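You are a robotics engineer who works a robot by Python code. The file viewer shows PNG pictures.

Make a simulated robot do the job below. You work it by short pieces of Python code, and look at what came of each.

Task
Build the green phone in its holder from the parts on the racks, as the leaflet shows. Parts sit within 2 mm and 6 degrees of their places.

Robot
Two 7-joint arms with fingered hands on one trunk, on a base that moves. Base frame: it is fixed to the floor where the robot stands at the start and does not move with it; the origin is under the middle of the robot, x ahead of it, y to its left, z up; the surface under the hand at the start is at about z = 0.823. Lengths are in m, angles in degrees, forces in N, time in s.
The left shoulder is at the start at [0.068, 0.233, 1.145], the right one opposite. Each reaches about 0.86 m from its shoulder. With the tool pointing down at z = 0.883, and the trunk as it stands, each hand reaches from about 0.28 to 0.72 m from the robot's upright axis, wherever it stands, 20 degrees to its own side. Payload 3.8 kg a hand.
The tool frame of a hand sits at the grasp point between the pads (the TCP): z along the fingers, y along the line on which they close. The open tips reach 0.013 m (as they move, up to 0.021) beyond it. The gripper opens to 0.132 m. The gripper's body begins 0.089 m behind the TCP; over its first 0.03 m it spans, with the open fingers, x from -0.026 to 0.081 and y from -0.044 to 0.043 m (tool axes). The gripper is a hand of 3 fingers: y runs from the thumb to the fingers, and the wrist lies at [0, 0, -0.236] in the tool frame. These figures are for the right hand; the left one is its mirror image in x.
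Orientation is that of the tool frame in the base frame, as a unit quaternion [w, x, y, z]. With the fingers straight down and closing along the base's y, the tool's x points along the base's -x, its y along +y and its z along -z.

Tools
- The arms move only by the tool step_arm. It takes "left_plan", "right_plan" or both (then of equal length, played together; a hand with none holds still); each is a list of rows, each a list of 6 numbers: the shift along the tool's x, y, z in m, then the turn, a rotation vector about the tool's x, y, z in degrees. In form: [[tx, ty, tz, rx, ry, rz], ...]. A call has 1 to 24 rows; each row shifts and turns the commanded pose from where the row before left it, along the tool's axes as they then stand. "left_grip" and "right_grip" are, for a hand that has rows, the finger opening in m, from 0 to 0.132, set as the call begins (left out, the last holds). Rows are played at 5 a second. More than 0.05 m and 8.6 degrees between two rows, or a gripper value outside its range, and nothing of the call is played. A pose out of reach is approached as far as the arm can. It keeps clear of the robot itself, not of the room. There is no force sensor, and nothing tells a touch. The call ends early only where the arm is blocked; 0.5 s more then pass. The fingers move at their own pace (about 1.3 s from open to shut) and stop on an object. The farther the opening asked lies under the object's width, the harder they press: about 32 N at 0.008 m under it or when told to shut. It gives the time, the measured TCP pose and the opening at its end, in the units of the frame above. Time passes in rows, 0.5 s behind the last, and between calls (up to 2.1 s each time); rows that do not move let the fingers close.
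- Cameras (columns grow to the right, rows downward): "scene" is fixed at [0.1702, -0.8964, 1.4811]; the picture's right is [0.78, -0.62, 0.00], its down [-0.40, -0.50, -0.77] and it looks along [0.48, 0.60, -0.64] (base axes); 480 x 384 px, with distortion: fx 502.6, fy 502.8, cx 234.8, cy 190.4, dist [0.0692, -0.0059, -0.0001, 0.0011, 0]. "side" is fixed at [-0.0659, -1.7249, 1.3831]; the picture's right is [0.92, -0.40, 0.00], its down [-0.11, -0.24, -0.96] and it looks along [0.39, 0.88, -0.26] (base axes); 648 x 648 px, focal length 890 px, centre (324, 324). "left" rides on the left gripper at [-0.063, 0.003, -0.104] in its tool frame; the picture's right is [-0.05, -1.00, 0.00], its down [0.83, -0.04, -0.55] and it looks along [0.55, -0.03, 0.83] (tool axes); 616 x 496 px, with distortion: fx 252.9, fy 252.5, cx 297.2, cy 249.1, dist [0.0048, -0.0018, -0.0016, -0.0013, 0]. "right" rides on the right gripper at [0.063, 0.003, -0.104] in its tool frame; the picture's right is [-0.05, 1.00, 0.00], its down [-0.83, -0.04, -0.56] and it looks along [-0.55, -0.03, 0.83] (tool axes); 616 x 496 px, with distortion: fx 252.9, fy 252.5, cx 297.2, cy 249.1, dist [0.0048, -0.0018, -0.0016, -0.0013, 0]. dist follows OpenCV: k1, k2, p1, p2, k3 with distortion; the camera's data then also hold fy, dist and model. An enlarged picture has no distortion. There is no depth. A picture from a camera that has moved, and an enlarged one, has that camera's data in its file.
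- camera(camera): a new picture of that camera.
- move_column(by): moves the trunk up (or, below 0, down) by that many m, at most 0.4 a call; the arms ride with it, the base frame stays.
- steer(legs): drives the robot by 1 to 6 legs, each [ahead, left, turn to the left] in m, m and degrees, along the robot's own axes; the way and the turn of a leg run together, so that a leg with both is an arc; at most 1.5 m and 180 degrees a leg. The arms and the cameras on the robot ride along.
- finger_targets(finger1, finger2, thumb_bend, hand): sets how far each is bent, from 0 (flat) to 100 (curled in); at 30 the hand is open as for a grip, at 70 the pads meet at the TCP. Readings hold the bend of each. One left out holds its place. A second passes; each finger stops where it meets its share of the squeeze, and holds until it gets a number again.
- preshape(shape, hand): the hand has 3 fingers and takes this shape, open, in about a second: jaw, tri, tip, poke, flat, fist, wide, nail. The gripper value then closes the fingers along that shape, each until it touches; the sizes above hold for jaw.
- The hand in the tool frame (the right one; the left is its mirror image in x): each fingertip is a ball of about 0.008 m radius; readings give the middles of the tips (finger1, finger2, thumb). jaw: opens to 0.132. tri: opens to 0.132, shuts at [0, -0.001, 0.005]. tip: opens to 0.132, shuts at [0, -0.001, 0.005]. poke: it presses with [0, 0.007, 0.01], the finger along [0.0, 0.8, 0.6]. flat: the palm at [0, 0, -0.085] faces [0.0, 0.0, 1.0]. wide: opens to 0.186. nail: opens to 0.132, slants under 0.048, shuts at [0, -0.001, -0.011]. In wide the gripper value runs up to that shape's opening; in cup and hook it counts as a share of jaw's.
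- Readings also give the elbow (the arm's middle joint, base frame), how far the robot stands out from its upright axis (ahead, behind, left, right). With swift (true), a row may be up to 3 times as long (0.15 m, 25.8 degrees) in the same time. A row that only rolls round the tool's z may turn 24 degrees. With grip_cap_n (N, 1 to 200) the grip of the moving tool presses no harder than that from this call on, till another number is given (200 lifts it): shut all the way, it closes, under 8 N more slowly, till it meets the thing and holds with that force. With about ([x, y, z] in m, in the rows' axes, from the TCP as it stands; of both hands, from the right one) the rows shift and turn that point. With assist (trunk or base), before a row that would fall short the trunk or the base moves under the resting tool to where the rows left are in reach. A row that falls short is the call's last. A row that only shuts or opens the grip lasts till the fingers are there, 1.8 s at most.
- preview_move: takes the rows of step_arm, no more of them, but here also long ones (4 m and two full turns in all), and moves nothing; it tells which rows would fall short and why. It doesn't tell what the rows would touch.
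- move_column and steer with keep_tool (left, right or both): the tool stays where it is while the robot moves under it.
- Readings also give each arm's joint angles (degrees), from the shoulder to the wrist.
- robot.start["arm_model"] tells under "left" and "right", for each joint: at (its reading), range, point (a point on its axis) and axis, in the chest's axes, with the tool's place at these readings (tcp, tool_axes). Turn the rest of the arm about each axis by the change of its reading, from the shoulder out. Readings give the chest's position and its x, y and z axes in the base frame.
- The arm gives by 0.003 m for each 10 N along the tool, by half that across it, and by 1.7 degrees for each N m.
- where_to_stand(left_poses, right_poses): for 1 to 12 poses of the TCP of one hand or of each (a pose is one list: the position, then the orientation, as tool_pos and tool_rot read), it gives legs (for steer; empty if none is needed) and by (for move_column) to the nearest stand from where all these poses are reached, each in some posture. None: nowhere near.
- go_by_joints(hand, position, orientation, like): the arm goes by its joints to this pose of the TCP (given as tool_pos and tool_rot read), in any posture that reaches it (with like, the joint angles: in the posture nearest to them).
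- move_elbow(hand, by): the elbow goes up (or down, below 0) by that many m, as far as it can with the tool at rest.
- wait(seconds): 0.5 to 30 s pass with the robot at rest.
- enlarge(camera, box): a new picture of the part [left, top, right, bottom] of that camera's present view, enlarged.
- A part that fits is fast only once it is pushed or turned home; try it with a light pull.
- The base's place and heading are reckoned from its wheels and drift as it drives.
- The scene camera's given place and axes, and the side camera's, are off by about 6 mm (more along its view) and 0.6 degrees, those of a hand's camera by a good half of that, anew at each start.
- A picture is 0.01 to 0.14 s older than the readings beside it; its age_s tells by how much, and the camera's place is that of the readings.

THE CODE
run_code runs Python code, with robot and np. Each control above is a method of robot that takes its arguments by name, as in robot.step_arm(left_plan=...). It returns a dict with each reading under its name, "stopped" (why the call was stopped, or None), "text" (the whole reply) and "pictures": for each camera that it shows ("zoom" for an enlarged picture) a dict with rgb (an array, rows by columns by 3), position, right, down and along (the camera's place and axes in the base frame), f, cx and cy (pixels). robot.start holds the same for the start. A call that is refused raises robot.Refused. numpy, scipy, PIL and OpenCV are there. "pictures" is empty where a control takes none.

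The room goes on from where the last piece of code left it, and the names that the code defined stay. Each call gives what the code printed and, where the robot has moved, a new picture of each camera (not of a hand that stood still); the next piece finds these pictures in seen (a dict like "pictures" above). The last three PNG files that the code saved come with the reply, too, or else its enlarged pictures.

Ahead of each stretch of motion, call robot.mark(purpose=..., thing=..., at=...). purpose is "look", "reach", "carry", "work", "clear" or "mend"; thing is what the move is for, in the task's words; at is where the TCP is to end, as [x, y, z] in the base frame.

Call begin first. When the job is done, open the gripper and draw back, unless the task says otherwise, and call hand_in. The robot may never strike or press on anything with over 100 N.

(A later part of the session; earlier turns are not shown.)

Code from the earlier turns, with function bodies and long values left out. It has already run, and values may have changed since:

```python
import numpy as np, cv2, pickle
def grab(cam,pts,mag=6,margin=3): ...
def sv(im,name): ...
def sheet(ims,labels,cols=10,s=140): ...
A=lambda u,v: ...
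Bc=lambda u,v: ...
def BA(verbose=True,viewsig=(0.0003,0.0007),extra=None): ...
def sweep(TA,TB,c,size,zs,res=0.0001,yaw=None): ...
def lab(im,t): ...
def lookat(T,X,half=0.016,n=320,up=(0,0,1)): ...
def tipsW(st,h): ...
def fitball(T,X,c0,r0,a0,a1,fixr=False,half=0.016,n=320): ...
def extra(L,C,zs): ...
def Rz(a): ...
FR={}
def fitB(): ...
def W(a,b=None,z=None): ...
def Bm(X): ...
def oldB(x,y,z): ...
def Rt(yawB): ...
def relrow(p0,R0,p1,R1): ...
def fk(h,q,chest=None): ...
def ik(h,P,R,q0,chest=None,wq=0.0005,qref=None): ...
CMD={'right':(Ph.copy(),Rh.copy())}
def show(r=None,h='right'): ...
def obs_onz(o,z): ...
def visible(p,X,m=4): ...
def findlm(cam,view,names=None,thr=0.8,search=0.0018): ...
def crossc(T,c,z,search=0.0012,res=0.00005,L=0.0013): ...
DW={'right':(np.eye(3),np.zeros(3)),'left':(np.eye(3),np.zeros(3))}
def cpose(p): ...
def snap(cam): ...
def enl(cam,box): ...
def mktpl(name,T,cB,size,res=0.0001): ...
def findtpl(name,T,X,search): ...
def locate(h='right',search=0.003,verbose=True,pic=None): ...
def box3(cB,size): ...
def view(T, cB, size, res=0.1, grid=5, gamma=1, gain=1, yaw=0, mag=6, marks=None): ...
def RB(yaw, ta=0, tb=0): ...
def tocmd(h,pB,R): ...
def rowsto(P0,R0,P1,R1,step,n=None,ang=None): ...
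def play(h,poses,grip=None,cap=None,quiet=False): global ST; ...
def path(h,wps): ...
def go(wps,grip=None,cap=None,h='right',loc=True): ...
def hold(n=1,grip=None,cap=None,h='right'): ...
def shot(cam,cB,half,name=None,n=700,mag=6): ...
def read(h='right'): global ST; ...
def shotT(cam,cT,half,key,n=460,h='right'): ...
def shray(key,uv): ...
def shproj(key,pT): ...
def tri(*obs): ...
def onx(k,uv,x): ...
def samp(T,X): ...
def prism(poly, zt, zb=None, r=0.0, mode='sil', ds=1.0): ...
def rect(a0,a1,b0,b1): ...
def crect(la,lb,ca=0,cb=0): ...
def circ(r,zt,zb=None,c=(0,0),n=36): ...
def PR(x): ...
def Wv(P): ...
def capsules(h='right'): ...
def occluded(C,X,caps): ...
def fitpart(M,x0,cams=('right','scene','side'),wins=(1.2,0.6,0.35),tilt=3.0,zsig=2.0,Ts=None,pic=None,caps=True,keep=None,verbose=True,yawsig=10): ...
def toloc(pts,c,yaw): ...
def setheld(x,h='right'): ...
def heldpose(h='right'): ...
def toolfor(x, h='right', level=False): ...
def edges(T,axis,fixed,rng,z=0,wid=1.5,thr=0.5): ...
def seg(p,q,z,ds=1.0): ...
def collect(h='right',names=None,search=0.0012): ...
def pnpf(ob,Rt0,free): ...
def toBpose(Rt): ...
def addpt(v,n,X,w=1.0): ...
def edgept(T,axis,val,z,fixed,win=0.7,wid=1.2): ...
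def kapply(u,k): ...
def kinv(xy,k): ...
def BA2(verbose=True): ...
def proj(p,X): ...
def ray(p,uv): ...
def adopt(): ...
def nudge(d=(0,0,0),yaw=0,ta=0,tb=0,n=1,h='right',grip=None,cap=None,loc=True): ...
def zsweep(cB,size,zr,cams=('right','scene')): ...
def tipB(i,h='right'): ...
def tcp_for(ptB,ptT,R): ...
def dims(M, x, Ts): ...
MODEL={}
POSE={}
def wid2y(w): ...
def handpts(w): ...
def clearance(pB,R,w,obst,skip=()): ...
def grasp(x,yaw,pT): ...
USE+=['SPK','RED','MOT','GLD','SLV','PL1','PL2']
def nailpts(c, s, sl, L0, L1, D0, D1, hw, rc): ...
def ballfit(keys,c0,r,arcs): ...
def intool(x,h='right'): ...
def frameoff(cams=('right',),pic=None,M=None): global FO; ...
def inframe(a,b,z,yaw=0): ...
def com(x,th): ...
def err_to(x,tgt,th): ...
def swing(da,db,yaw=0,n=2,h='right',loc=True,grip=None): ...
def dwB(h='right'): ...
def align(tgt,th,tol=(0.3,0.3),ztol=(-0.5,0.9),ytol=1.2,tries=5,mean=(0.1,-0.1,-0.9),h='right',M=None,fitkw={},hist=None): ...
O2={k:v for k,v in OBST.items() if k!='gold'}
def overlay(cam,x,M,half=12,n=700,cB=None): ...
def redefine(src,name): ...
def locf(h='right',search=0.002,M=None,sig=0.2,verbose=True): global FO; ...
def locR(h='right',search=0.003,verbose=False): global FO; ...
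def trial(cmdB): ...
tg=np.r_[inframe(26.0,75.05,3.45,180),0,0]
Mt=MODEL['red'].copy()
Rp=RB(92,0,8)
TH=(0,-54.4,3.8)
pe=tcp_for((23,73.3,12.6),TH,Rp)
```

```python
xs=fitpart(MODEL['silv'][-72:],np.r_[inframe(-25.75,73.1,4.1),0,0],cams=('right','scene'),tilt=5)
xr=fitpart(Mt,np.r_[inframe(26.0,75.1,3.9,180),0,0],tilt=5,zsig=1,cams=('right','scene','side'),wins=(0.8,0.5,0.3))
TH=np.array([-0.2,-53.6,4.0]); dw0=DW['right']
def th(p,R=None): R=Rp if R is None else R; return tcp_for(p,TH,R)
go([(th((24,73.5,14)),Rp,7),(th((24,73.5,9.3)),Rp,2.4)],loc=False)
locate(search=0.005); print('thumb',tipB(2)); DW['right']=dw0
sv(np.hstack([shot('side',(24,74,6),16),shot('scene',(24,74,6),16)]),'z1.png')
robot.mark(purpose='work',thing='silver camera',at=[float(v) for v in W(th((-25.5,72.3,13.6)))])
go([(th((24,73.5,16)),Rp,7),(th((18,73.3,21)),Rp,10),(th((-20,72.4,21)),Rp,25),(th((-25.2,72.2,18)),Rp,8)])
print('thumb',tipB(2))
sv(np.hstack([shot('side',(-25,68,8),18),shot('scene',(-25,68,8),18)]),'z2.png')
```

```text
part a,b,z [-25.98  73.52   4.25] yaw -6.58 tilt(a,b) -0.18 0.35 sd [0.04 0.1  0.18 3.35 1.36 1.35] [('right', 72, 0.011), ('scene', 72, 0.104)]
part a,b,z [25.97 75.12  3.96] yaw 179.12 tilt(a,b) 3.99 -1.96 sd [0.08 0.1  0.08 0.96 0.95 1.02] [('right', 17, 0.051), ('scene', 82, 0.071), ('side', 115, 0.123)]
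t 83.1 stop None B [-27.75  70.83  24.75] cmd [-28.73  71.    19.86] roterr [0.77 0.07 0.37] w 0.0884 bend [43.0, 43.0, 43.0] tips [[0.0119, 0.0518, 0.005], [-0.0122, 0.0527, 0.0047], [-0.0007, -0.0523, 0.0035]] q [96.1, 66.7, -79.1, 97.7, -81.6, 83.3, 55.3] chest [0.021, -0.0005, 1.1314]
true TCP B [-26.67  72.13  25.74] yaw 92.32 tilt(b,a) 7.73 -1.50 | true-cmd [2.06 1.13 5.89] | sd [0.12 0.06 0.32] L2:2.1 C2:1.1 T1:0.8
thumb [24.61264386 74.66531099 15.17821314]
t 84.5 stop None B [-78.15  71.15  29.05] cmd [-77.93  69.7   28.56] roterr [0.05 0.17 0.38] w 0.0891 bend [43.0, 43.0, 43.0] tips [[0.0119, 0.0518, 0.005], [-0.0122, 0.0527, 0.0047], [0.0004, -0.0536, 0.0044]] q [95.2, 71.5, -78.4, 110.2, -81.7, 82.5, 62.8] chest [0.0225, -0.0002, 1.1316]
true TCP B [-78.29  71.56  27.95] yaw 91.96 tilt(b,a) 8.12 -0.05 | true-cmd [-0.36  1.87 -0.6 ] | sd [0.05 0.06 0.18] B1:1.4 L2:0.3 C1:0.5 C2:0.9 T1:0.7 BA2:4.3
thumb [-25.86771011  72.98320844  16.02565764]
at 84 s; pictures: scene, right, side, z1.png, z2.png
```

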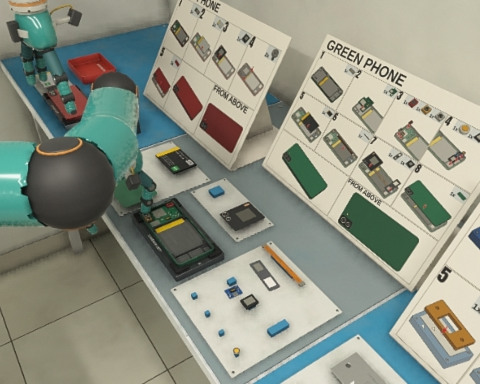

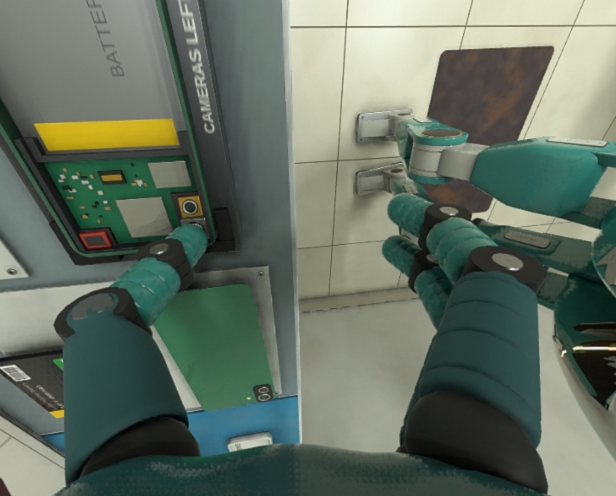

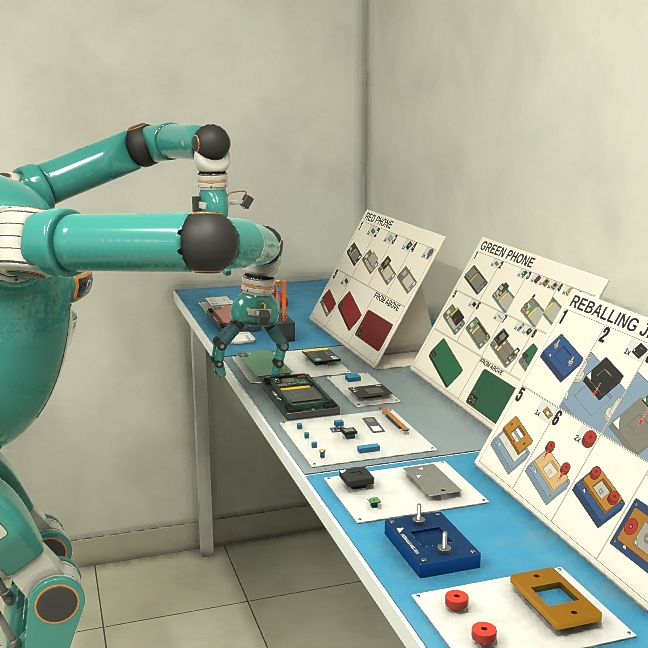

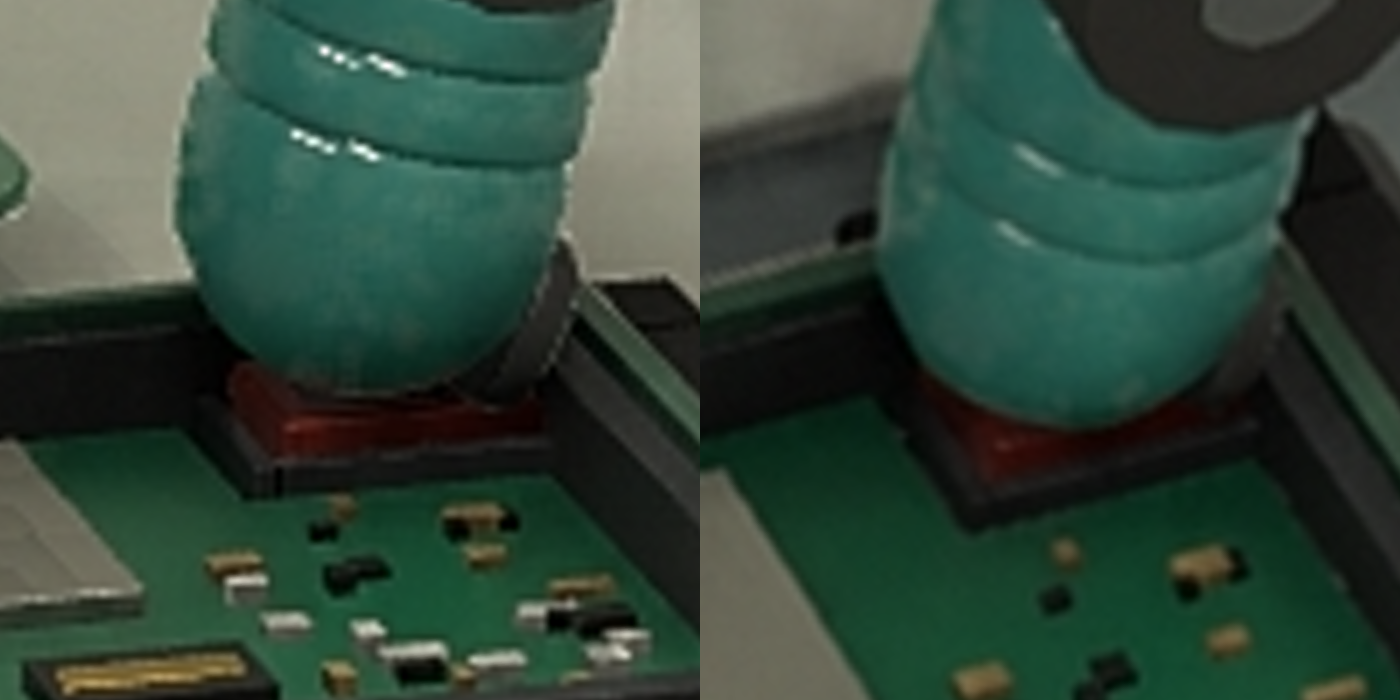

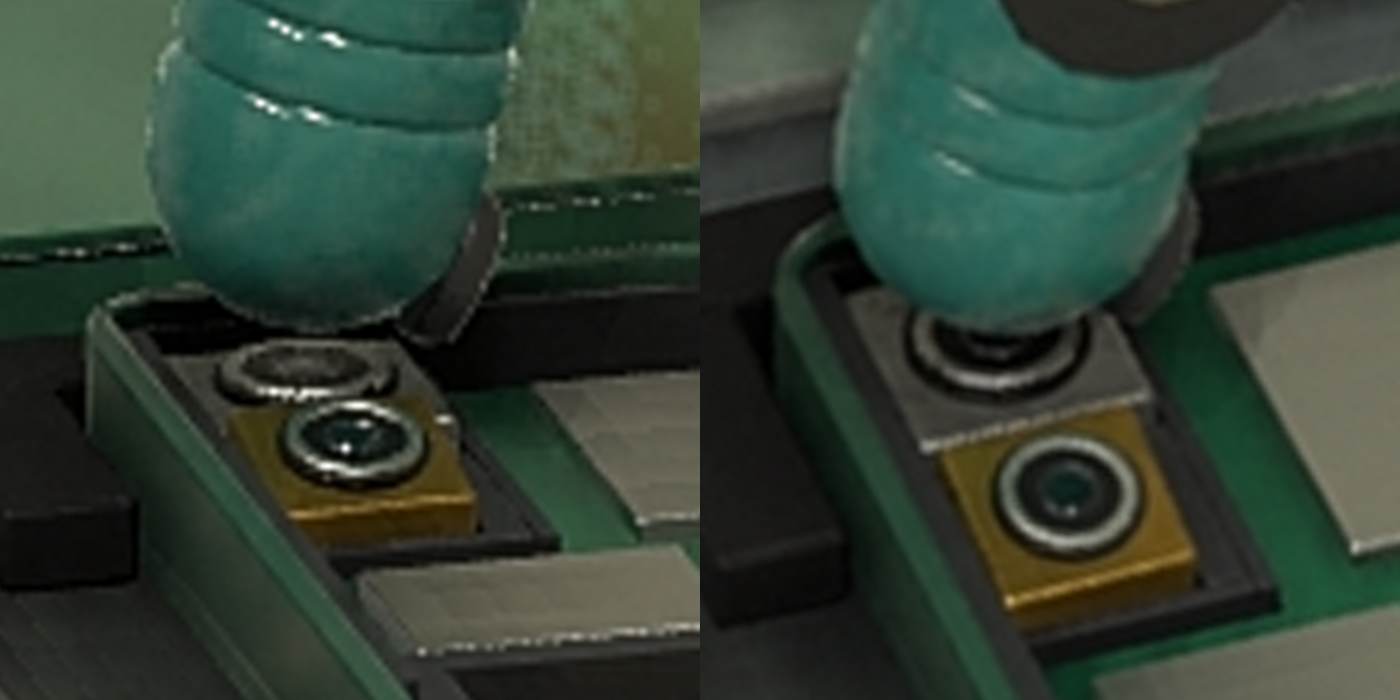

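```python
if 'BA2' in USE: USE.remove('BA2')
DW['right']=(DW['right'][0],Rz(FR['yaw'])@np.array([-0.1,1.3,-0.2])/1000); dw0=DW['right']
go([(th((-25.6,72.4,14)),Rp,3),(th((-25.6,72.4,10.9)),Rp,1.7),(th((-25.6,72.4,10.9)),Rp,1.7)],loc=False)
robot.mark(purpose='mend',thing='gold camera',at=[float(v) for v in W(th((-26.7,61,14.3)))])
go([(th((-25.8,72.2,14.6)),Rp,4),(th((-26.6,69,14.3)),Rp,4),(th((-26.8,62.5,14.3)),Rp,2.2)],loc=False)
locate(search=0.004); print('thumb',tipB(2))
sv(np.hstack([shot('side',(-25,62,6),16),shot('scene',(-25,62,6),16)]),'z2.png')
sv(shot('right',(-26,60,4),14),'z3.png')
```

```text
t 85.9 stop None B [-78.8   68.67  25.15] cmd [-77.98  69.03  22.52] roterr [0.56 0.06 0.09] w 0.0894 bend [43.0, 43.0, 43.0] tips [[0.0119, 0.0518, 0.005], [-0.0122, 0.0527, 0.0047], [0.0004, -0.0536, 0.0044]] q [94.6, 71.7, -78.4, 110.4, -82.5, 81.8, 62.4] chest [0.0215, -0.0, 1.1318]
t 87.1 stop None B [-79.87  58.6   26.25] cmd [-79.18  59.13  25.92] roterr [-0.09 -0.06 -0.24] w 0.089 bend [43.0, 43.0, 43.0] tips [[0.0119, 0.0518, 0.005], [-0.0122, 0.0527, 0.0047], [0.0004, -0.0536, 0.0044]] q [94.1, 73.3, -78.2, 110.7, -81.8, 82.0, 60.8] chest [0.0219, -0.0001, 1.1318]
true TCP B [-79.76  59.61  25.5 ] yaw 92.47 tilt(b,a) 8.09 0.17 | true-cmd [-0.58  0.48 -0.41] | sd [0.04 0.04 0.15] B1:0.4 L2:0.0 C1:0.5 C2:0.1 T1:0.2 T2:0.3
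thumb [-27.34478308  61.55270486  13.6101716 ]
at 87 s; pictures: scene, right, side, z2.png, z3.png
```

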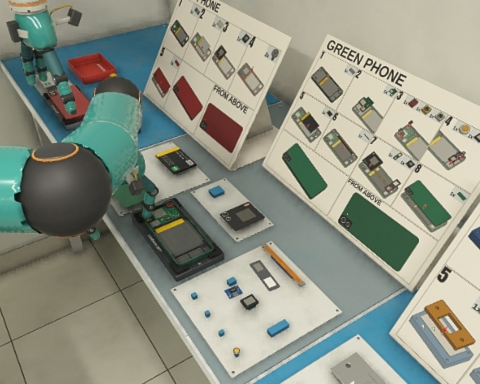

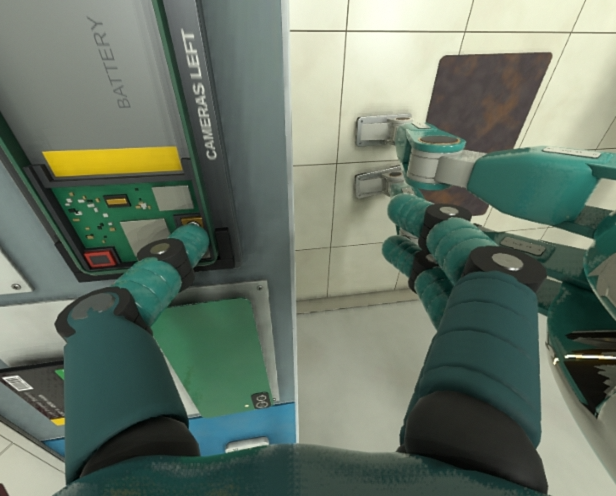

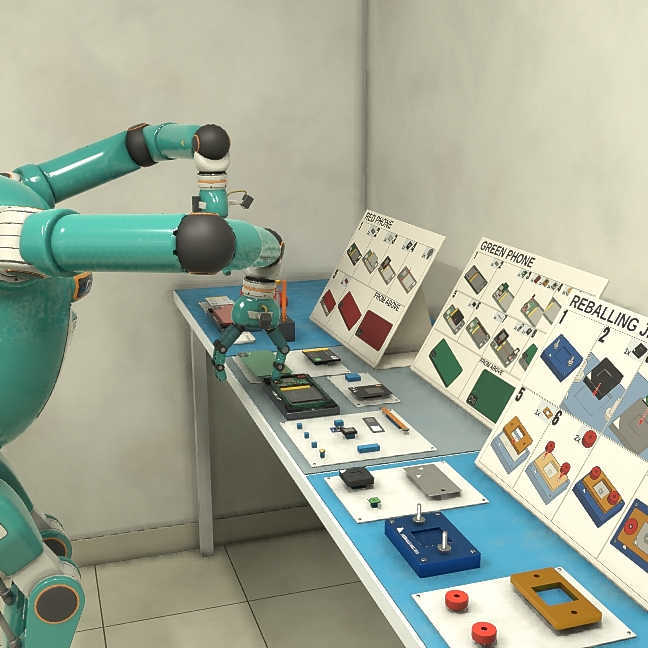

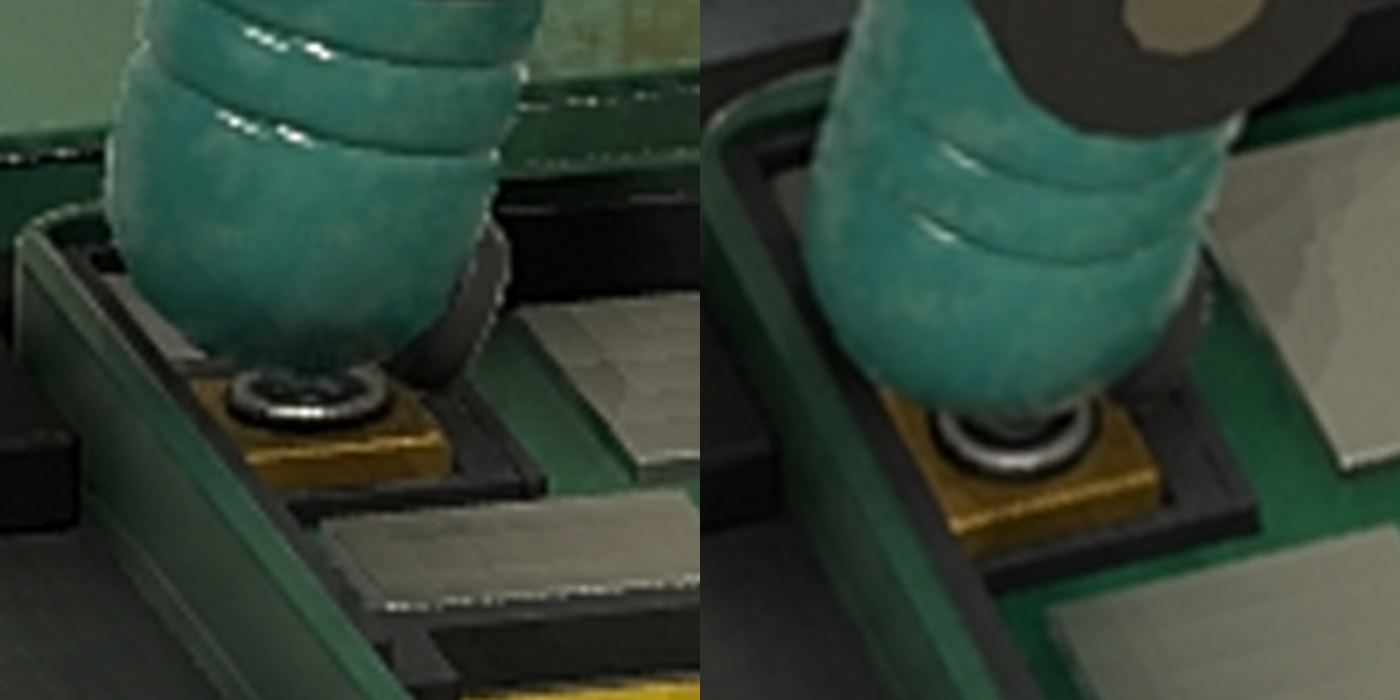

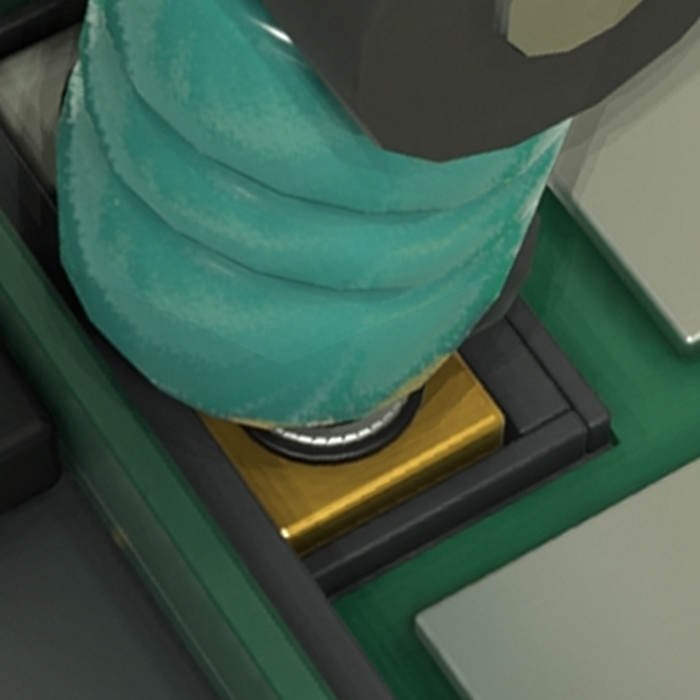

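```python
xs=POSE['sub']; Rs=RB(xs[3]+90); pg=tcp_for(xs[:3],(0,-0.5,-3.8),Rs); print(pg,[clearance(pg,Rs,w,O2,skip=('sub',)) for w in (30,26,18)])
robot.mark(purpose='work',thing='gold camera',at=[float(v) for v in W(th((-27,59.8,10.8)))])
go([(th((-27,60.2,13.6)),Rp,3),(th((-27,59.9,10.8)),Rp,1.5),(th((-27,59.9,10.8)),Rp,1.5),(th((-27,59.9,17)),Rp,7),(th((-24,55,30)),Rp,15)],loc=False)
robot.mark(purpose='reach',thing='blue sub-board',at=[float(v) for v in W(pg)])
DW['right']=(np.eye(3),Rz(FR['yaw'])@np.array([0,0,-1.0])/1000)
go([((-60,15,42),RB(91,0,6),45),((8,-140,30),RB(87,0,1),46),((pg[0]-1,pg[1]+2,12),Rs,28),((pg[0],pg[1],-3),Rs,15)],grip=0.029)
x=fitpart(MODEL['sub'],POSE['sub'],pic='z1.png',tilt=0.01,zsig=0.3)
sv(view('right',(20,-163,-12.6),(70,70),res=0.08),'z2.png')
```

```text
[  19.37443656 -163.52797089  -16.48132113] [{'postgold': 5.0}, {}, {'postsub': 4.7}]
t 88.7 stop None B [-79.55  51.6   43.55] cmd [-75.91  52.45  41.83] roterr [-0.16  0.05 -0.07] w 0.0895 bend [43.0, 43.0, 43.0] tips [[0.0119, 0.0518, 0.005], [-0.0122, 0.0527, 0.0047], [0.0004, -0.0536, 0.0044]] q [95.2, 74.7, -77.2, 110.7, -80.3, 83.9, 60.3] chest [0.0218, -0.0, 1.1318]
t 91.0 stop None B [  18.83 -163.62    1.55] cmd [  19.37 -163.53   -2.  ] roterr [ 0.    0.   -0.14] w 0.0306 bend [66.0, 66.0, 50.0] tips [[0.0123, 0.0234, -0.0114], [-0.0126, 0.0231, -0.0107], [0.0001, -0.024, -0.0123]] q [84.2, 86.1, -77.9, 83.7, -81.6, 73.1, 26.5] chest [0.0217, -0.0001, 1.1301]
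true TCP B [  19.32 -164.17   -0.42] yaw 85.78 tilt(b,a) 0.05 -0.12 | true-cmd [-0.05 -0.64  1.58] | sd [0.05 0.06 0.13] B2:0.7 H1:0.2 SH2:1.2 SPK:0.3 PL1:0.6
part a,b,z [  19.86 -163.59  -12.65] yaw -4.33 tilt(a,b) 0.00 0.01 sd [0.03 0.06 0.07 0.23 0.01 0.01] [('right', 104, 0.066), ('scene', 81, 0.053), ('side', 87, 0.061)]
at 91 s; pictures: scene, right, side, z1.png, z2.png
```

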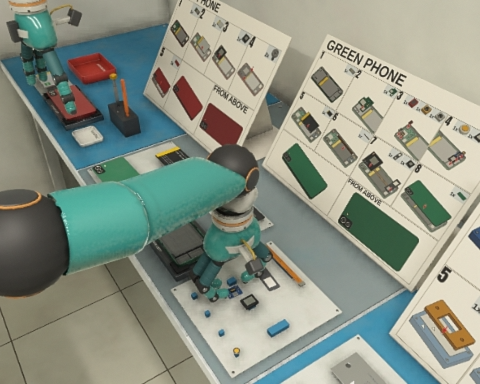

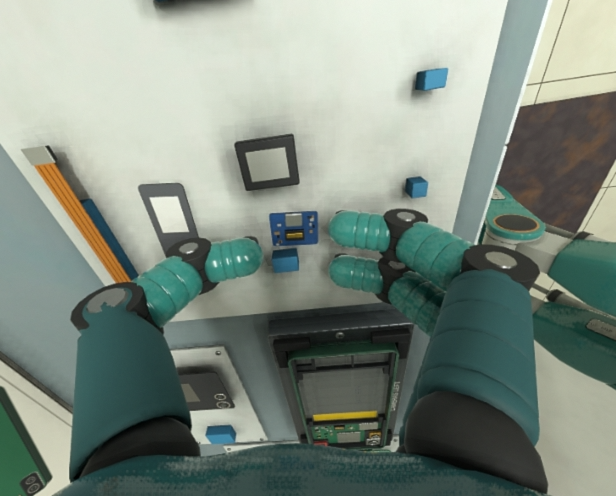

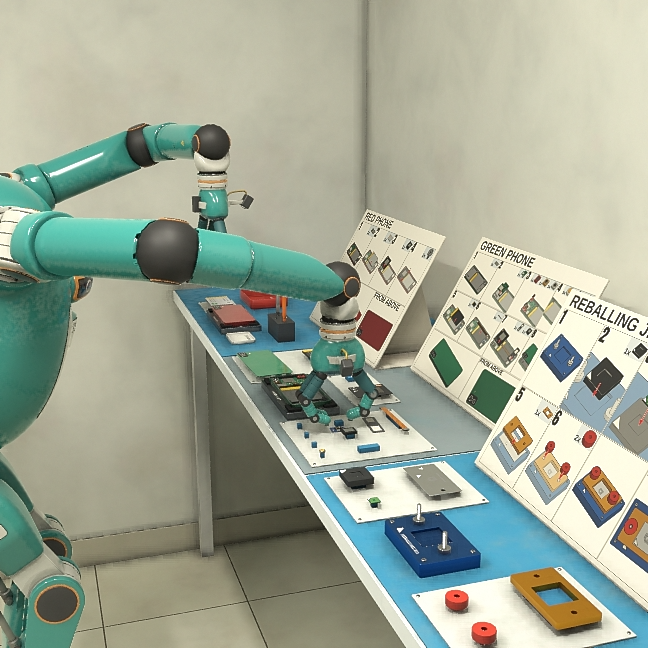

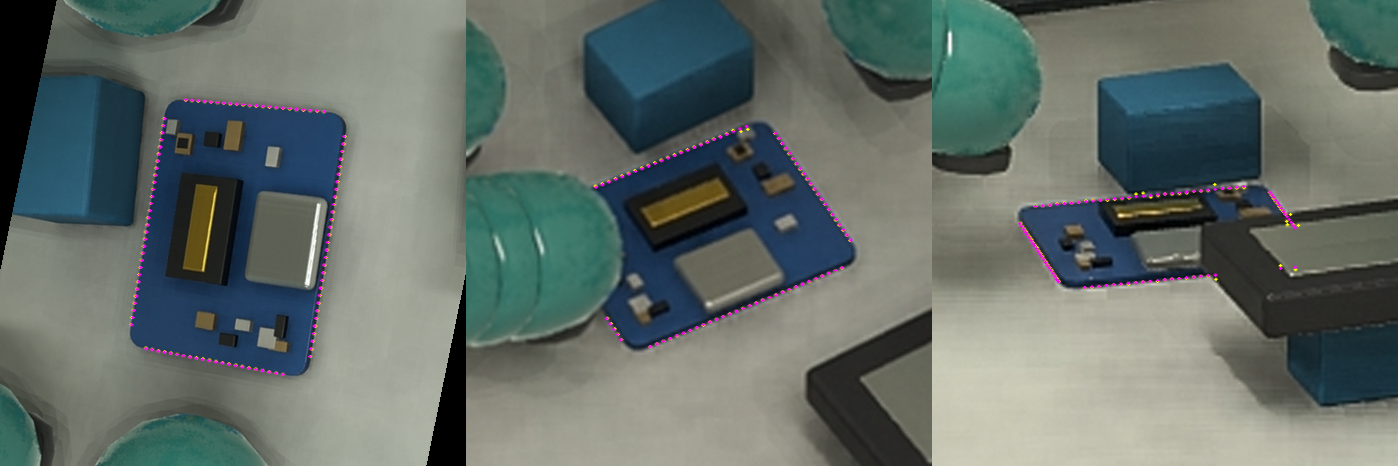

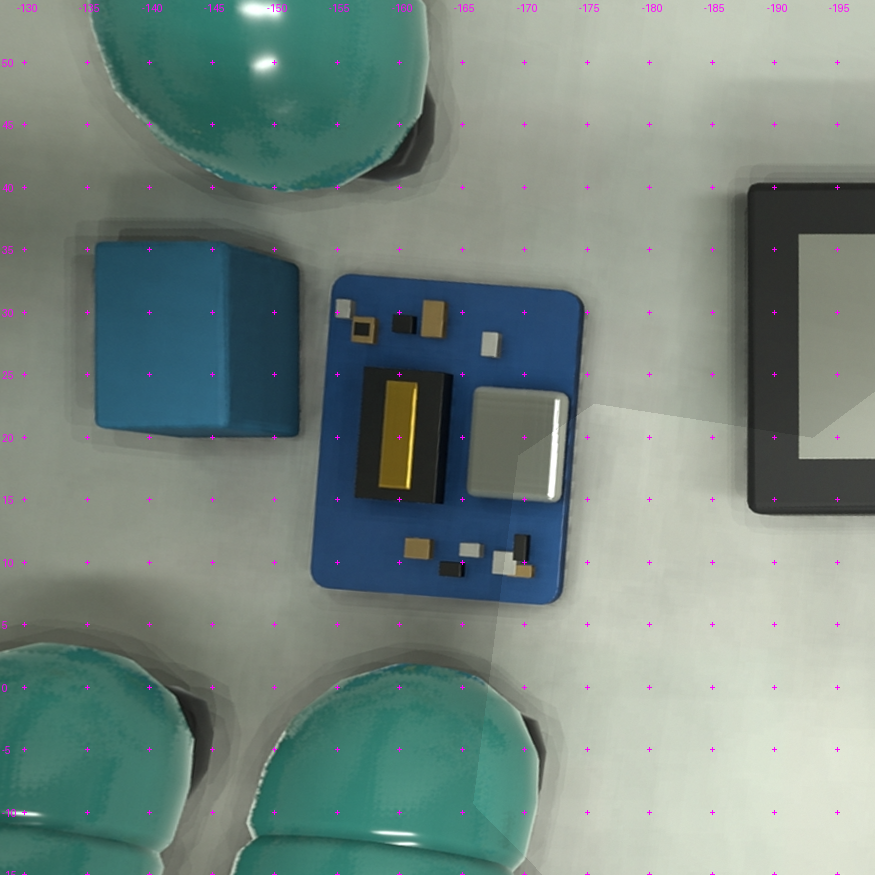

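```python
POSE['sub']=x; xs=x
Tpl_a=grab('right',box3((84,-175,-12),(36,60))); Tfl_a=grab('right',box3((120,-185,-4),(30,80))); Tspk_a=grab('right',box3((25,-202,0),(34,30)))
Rs=RB(xs[3]+90); pg=tcp_for(xs[:3],(0,-0.5,-3.6),Rs); print(pg)
DW['right']=(DW['right'][0],Rz(FR['yaw'])@np.array([0,-0.5,1.2])/1000)
go([(pg+[0,0,5],Rs,8),(pg+[0,0,1.5],Rs,4),(pg+[0,0,-0.2],Rs,2)])
print(intool(xs))
sv(np.hstack([shot('side',(20,-164,-10),28),shot('scene',(20,-164,-10),28)]),'z1.png')
sv(view('right',(20,-163,-12.6),(60,50),res=0.08),'z2.png')
```

```text
[  19.36454012 -163.55006626  -16.25039653]
t 92.1 stop None B [  16.94 -162.91  -16.35] cmd [  19.36 -163.05  -17.65] roterr [ 0.05  0.2  -0.25] w 0.0307 bend [66.0, 66.0, 50.0] tips [[0.0126, 0.0219, -0.0118], [-0.0126, 0.0231, -0.0107], [0.0001, -0.024, -0.0123]] q [82.6, 84.4, -79.5, 82.6, -82.0, 70.4, 26.5] chest [0.0204, 0.0008, 1.1346]
true TCP B [  18.3  -163.48  -16.99] yaw 85.74 tilt(b,a) 0.03 -0.11 | true-cmd [-1.06 -0.43  0.66] | sd [0.05 0.06 0.11] B2:1.0 H1:0.5 P1:0.3 P2:0.1 SPK:0.6 PL1:1.2
[ 0.   -1.57 -4.34]
at 92 s; pictures: scene, right, side, z1.png, z2.png
```

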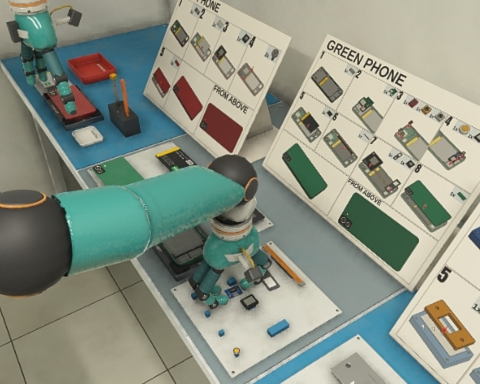

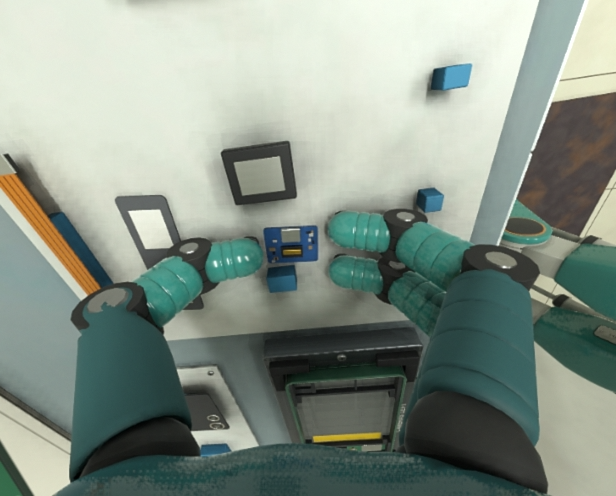

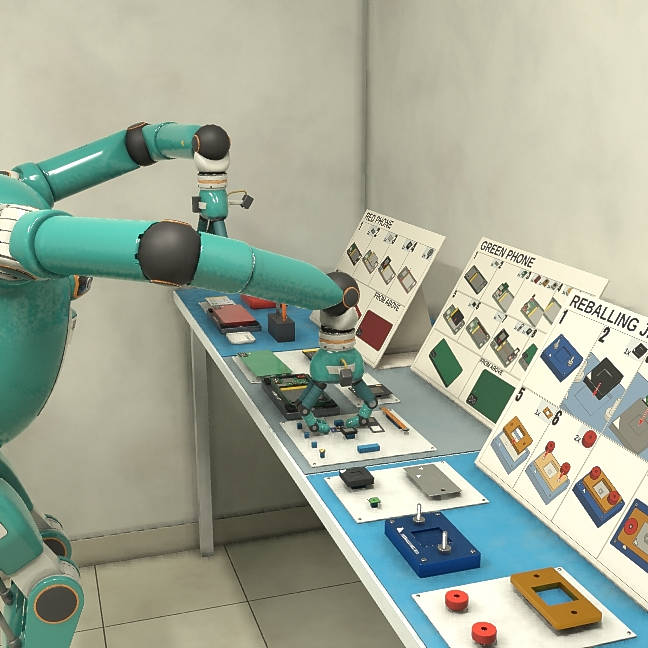

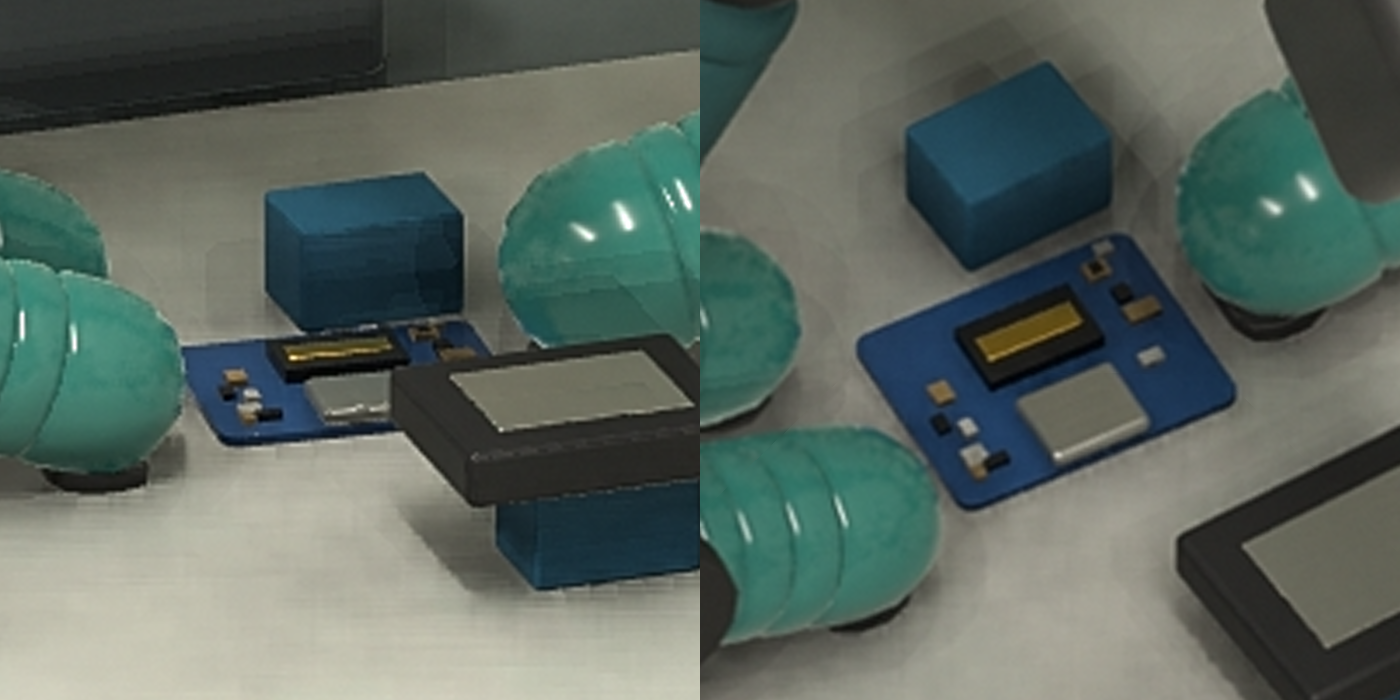

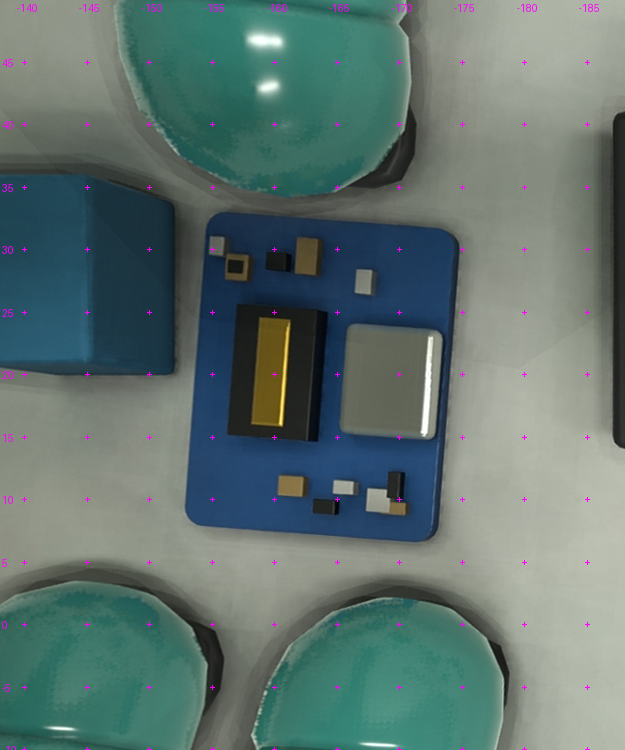

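```python
hold(1,grip=0.0,cap=5)
locate(search=0.002)
x=fitpart(MODEL['sub'],xs,pic='z1.png',tilt=5,zsig=1.0); print(intool(x))
sv(np.hstack([shot('side',(20,-164,-10),24),shot('scene',(20,-164,-10),24)]),'z2.png')
```

```text
t 92.8 stop None B [  17.16 -163.08  -16.15] cmd [  19.36 -163.05  -17.65] roterr [ 0.05  0.2  -0.25] w 0.0203 bend [70.0, 70.0, 53.0] tips [[0.0122, 0.0176, -0.0107], [-0.0116, 0.0174, -0.0113], [-0.0004, -0.0198, -0.0116]] q [82.6, 84.5, -79.5, 82.6, -82.0, 70.4, 26.5] chest [0.0203, 0.0008, 1.1346]
true TCP B [  18.59 -163.76  -16.99] yaw 85.74 tilt(b,a) -0.04 -0.16 | true-cmd [-0.77 -0.71  0.66] | sd [0.05 0.06 0.11] B2:0.6 H1:0.2 P2:0.2 SPK:0.2 PL1:0.4
part a,b,z [  19.12 -163.52  -12.66] yaw -4.25 tilt(a,b) 0.70 0.22 sd [0.05 0.07 0.1  0.41 0.23 0.62] [('right', 82, 0.022), ('scene', 75, 0.042), ('side', 57, 0.13)]
[-0.26 -0.51 -4.33]
at 93 s; pictures: scene, right, side, z1.png, z2.png
```

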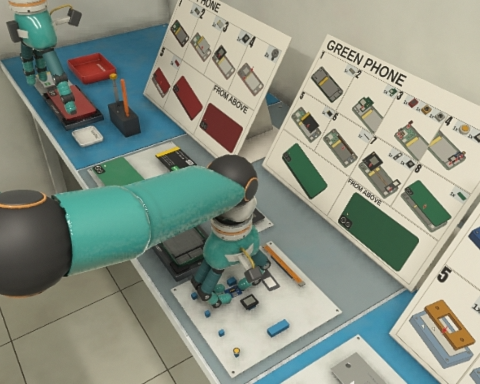

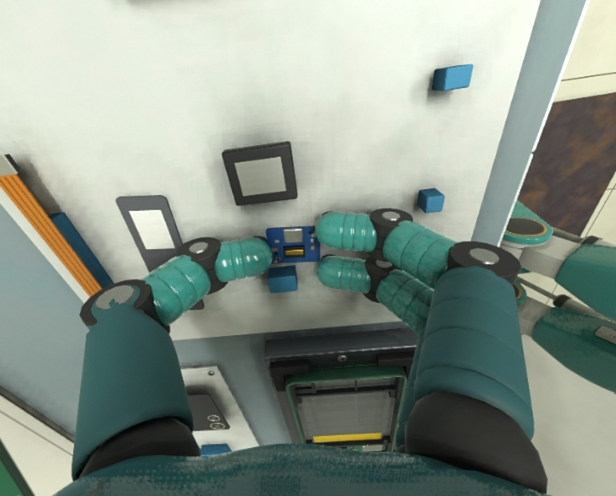

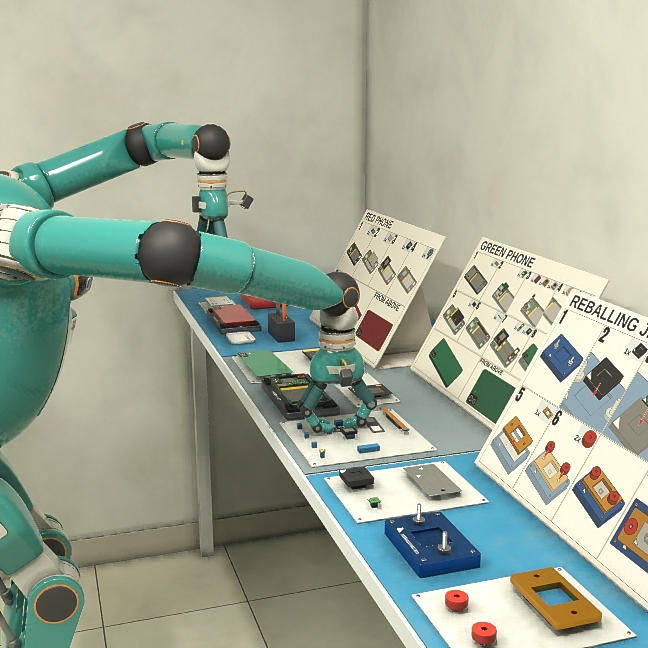

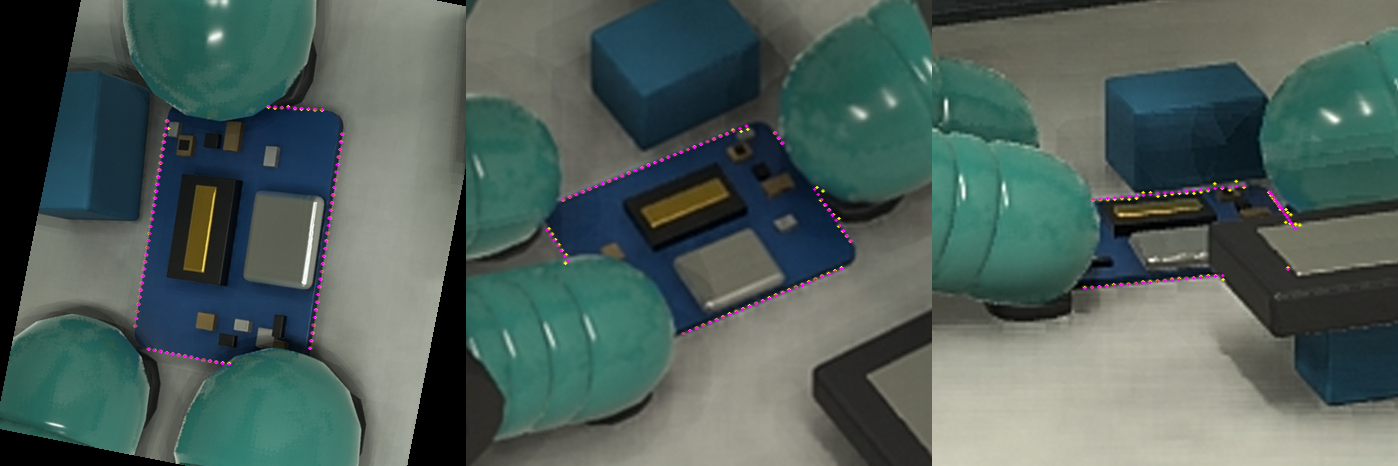

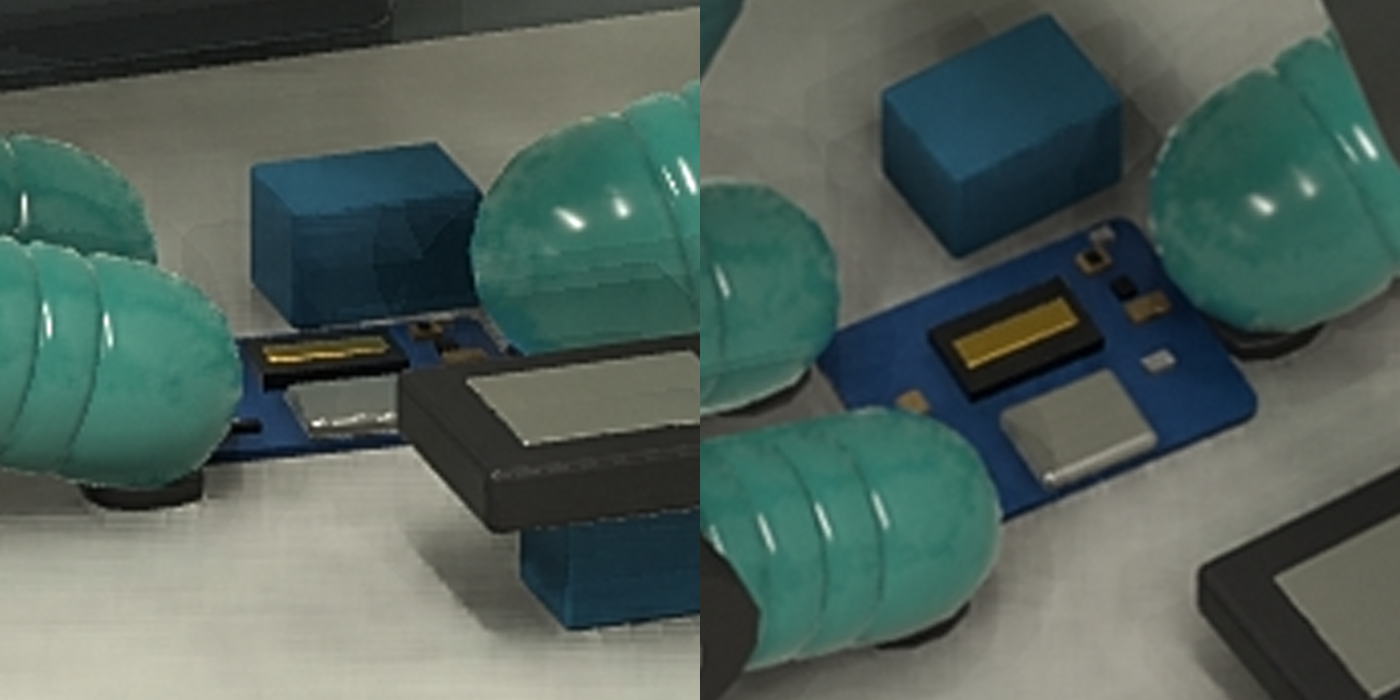

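```python
setheld(x)
robot.mark(purpose='carry',thing='blue sub-board',at=[float(v) for v in W(5.5,-66,5)])
P,R=CMD['right']; play('right',[(P+[0,0,d/1000],R) for d in (2,6,13,21,29)])
locate()
x=fitpart(MODEL['sub'],heldpose(),pic='z1.png',tilt=8,zsig=1.5); print(intool(x))
```

```text
in hand [-0.26 -0.51 -4.33]
t 94.3 stop None B [  16.5  -163.46   12.75] cmd [  19.36 -163.05   11.35] roterr [ 0.05  0.2  -0.25] w 0.0173 bend [71.0, 71.0, 53.0] tips [[0.0121, 0.0161, -0.0103], [-0.0124, 0.0162, -0.0112], [-0.0001, -0.0194, -0.0111]] q [84.7, 86.3, -78.2, 84.0, -81.3, 73.8, 26.7] chest [0.0205, 0.0006, 1.1346]
true TCP B [  17.7  -163.57   11.66] yaw 85.78 tilt(b,a) -0.03 -0.12 | true-cmd [-1.66 -0.52  0.31] | sd [0.05 0.05 0.09] B1:0.6 B2:0.6 B4:1.2 L2:1.8 H1:0.3 P1:0.8 P2:0.3 T1:0.5 T2:1.1 SH2:1.4 SPK:1.0 PL1:0.8
part a,b,z [  18.88 -162.73   14.48] yaw -4.70 tilt(a,b) -2.20 -0.05 sd [0.05 0.07 0.09 0.44 0.24 0.6 ] [('right', 76, 0.02), ('scene', 68, 0.133), ('side', 70, 0.099)]
[-0.92 -1.12 -2.82]
at 94 s; pictures: scene, right, side, z1.png
```

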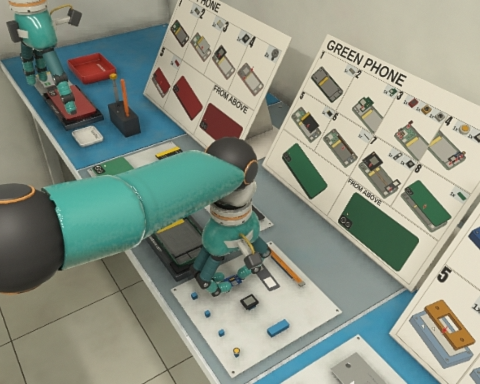

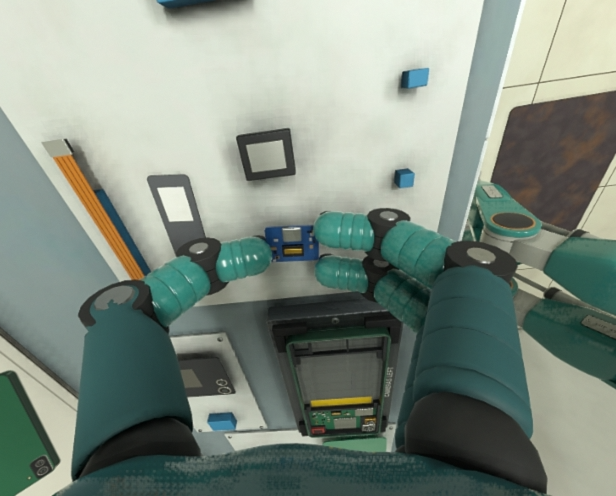

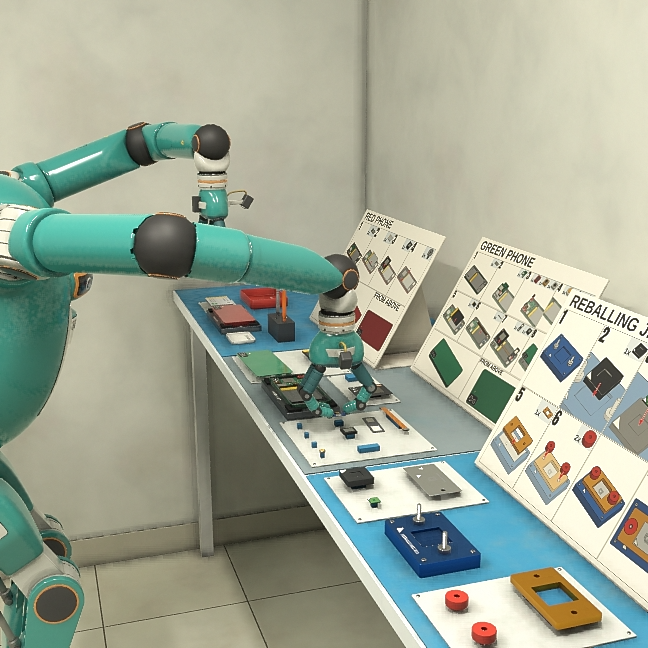

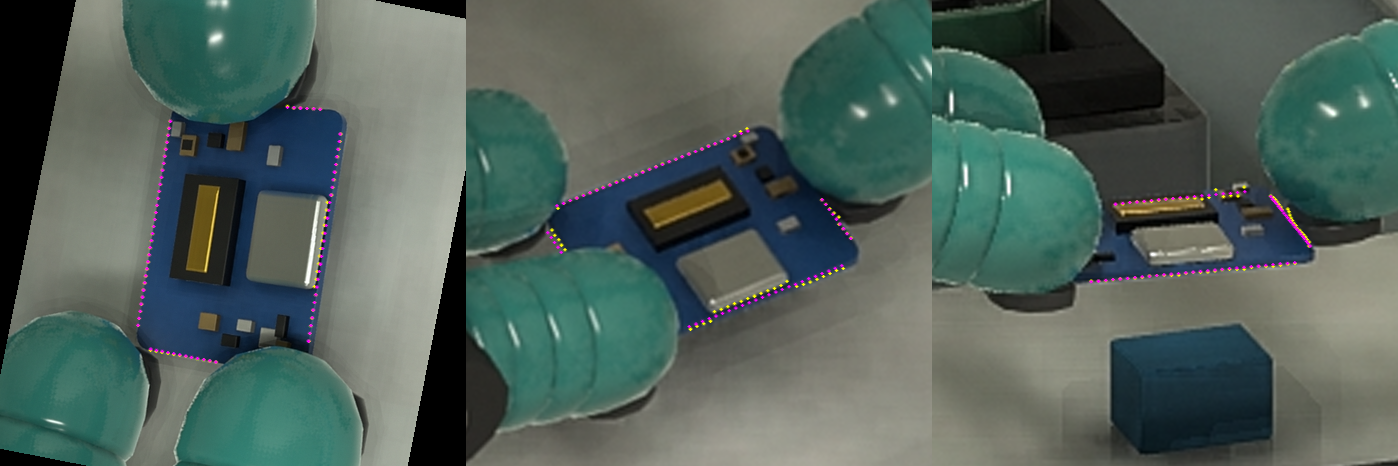

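```python
for dz,db in ((0,-0.4),(-0.5,-0.3),(0.5,-0.6)):
    x2=fitpart(MODEL['sub'],x+[0,db,dz,0,2,0],pic='z1.png',tilt=8,zsig=1.5,wins=(0.5,0.3)); print(intool(x2))
sv(view('right',(0,58,3),(80,60),res=0.08),'z2.png')
```

```text
part a,b,z [  18.83 -163.38   14.97] yaw -4.41 tilt(a,b) -0.18 0.12 sd [0.05 0.06 0.09 0.42 0.22 0.6 ] [('right', 77, 0.024), ('scene', 66, 0.086), ('side', 65, 0.074)]
[-0.27 -1.11 -3.31]
part a,b,z [  18.82 -163.37   14.96] yaw -4.26 tilt(a,b) -0.16 0.38 sd [0.05 0.06 0.08 0.4  0.22 0.56] [('right', 77, 0.027), ('scene', 68, 0.088), ('side', 72, 0.085)]
[-0.28 -1.1  -3.3 ]
part a,b,z [  18.83 -163.38   14.97] yaw -4.38 tilt(a,b) -0.18 0.16 sd [0.05 0.06 0.08 0.42 0.21 0.6 ] [('right', 77, 0.024), ('scene', 67, 0.094), ('side', 65, 0.06)]
[-0.27 -1.11 -3.32]
at 94 s; pictures: z1.png, z2.png
```

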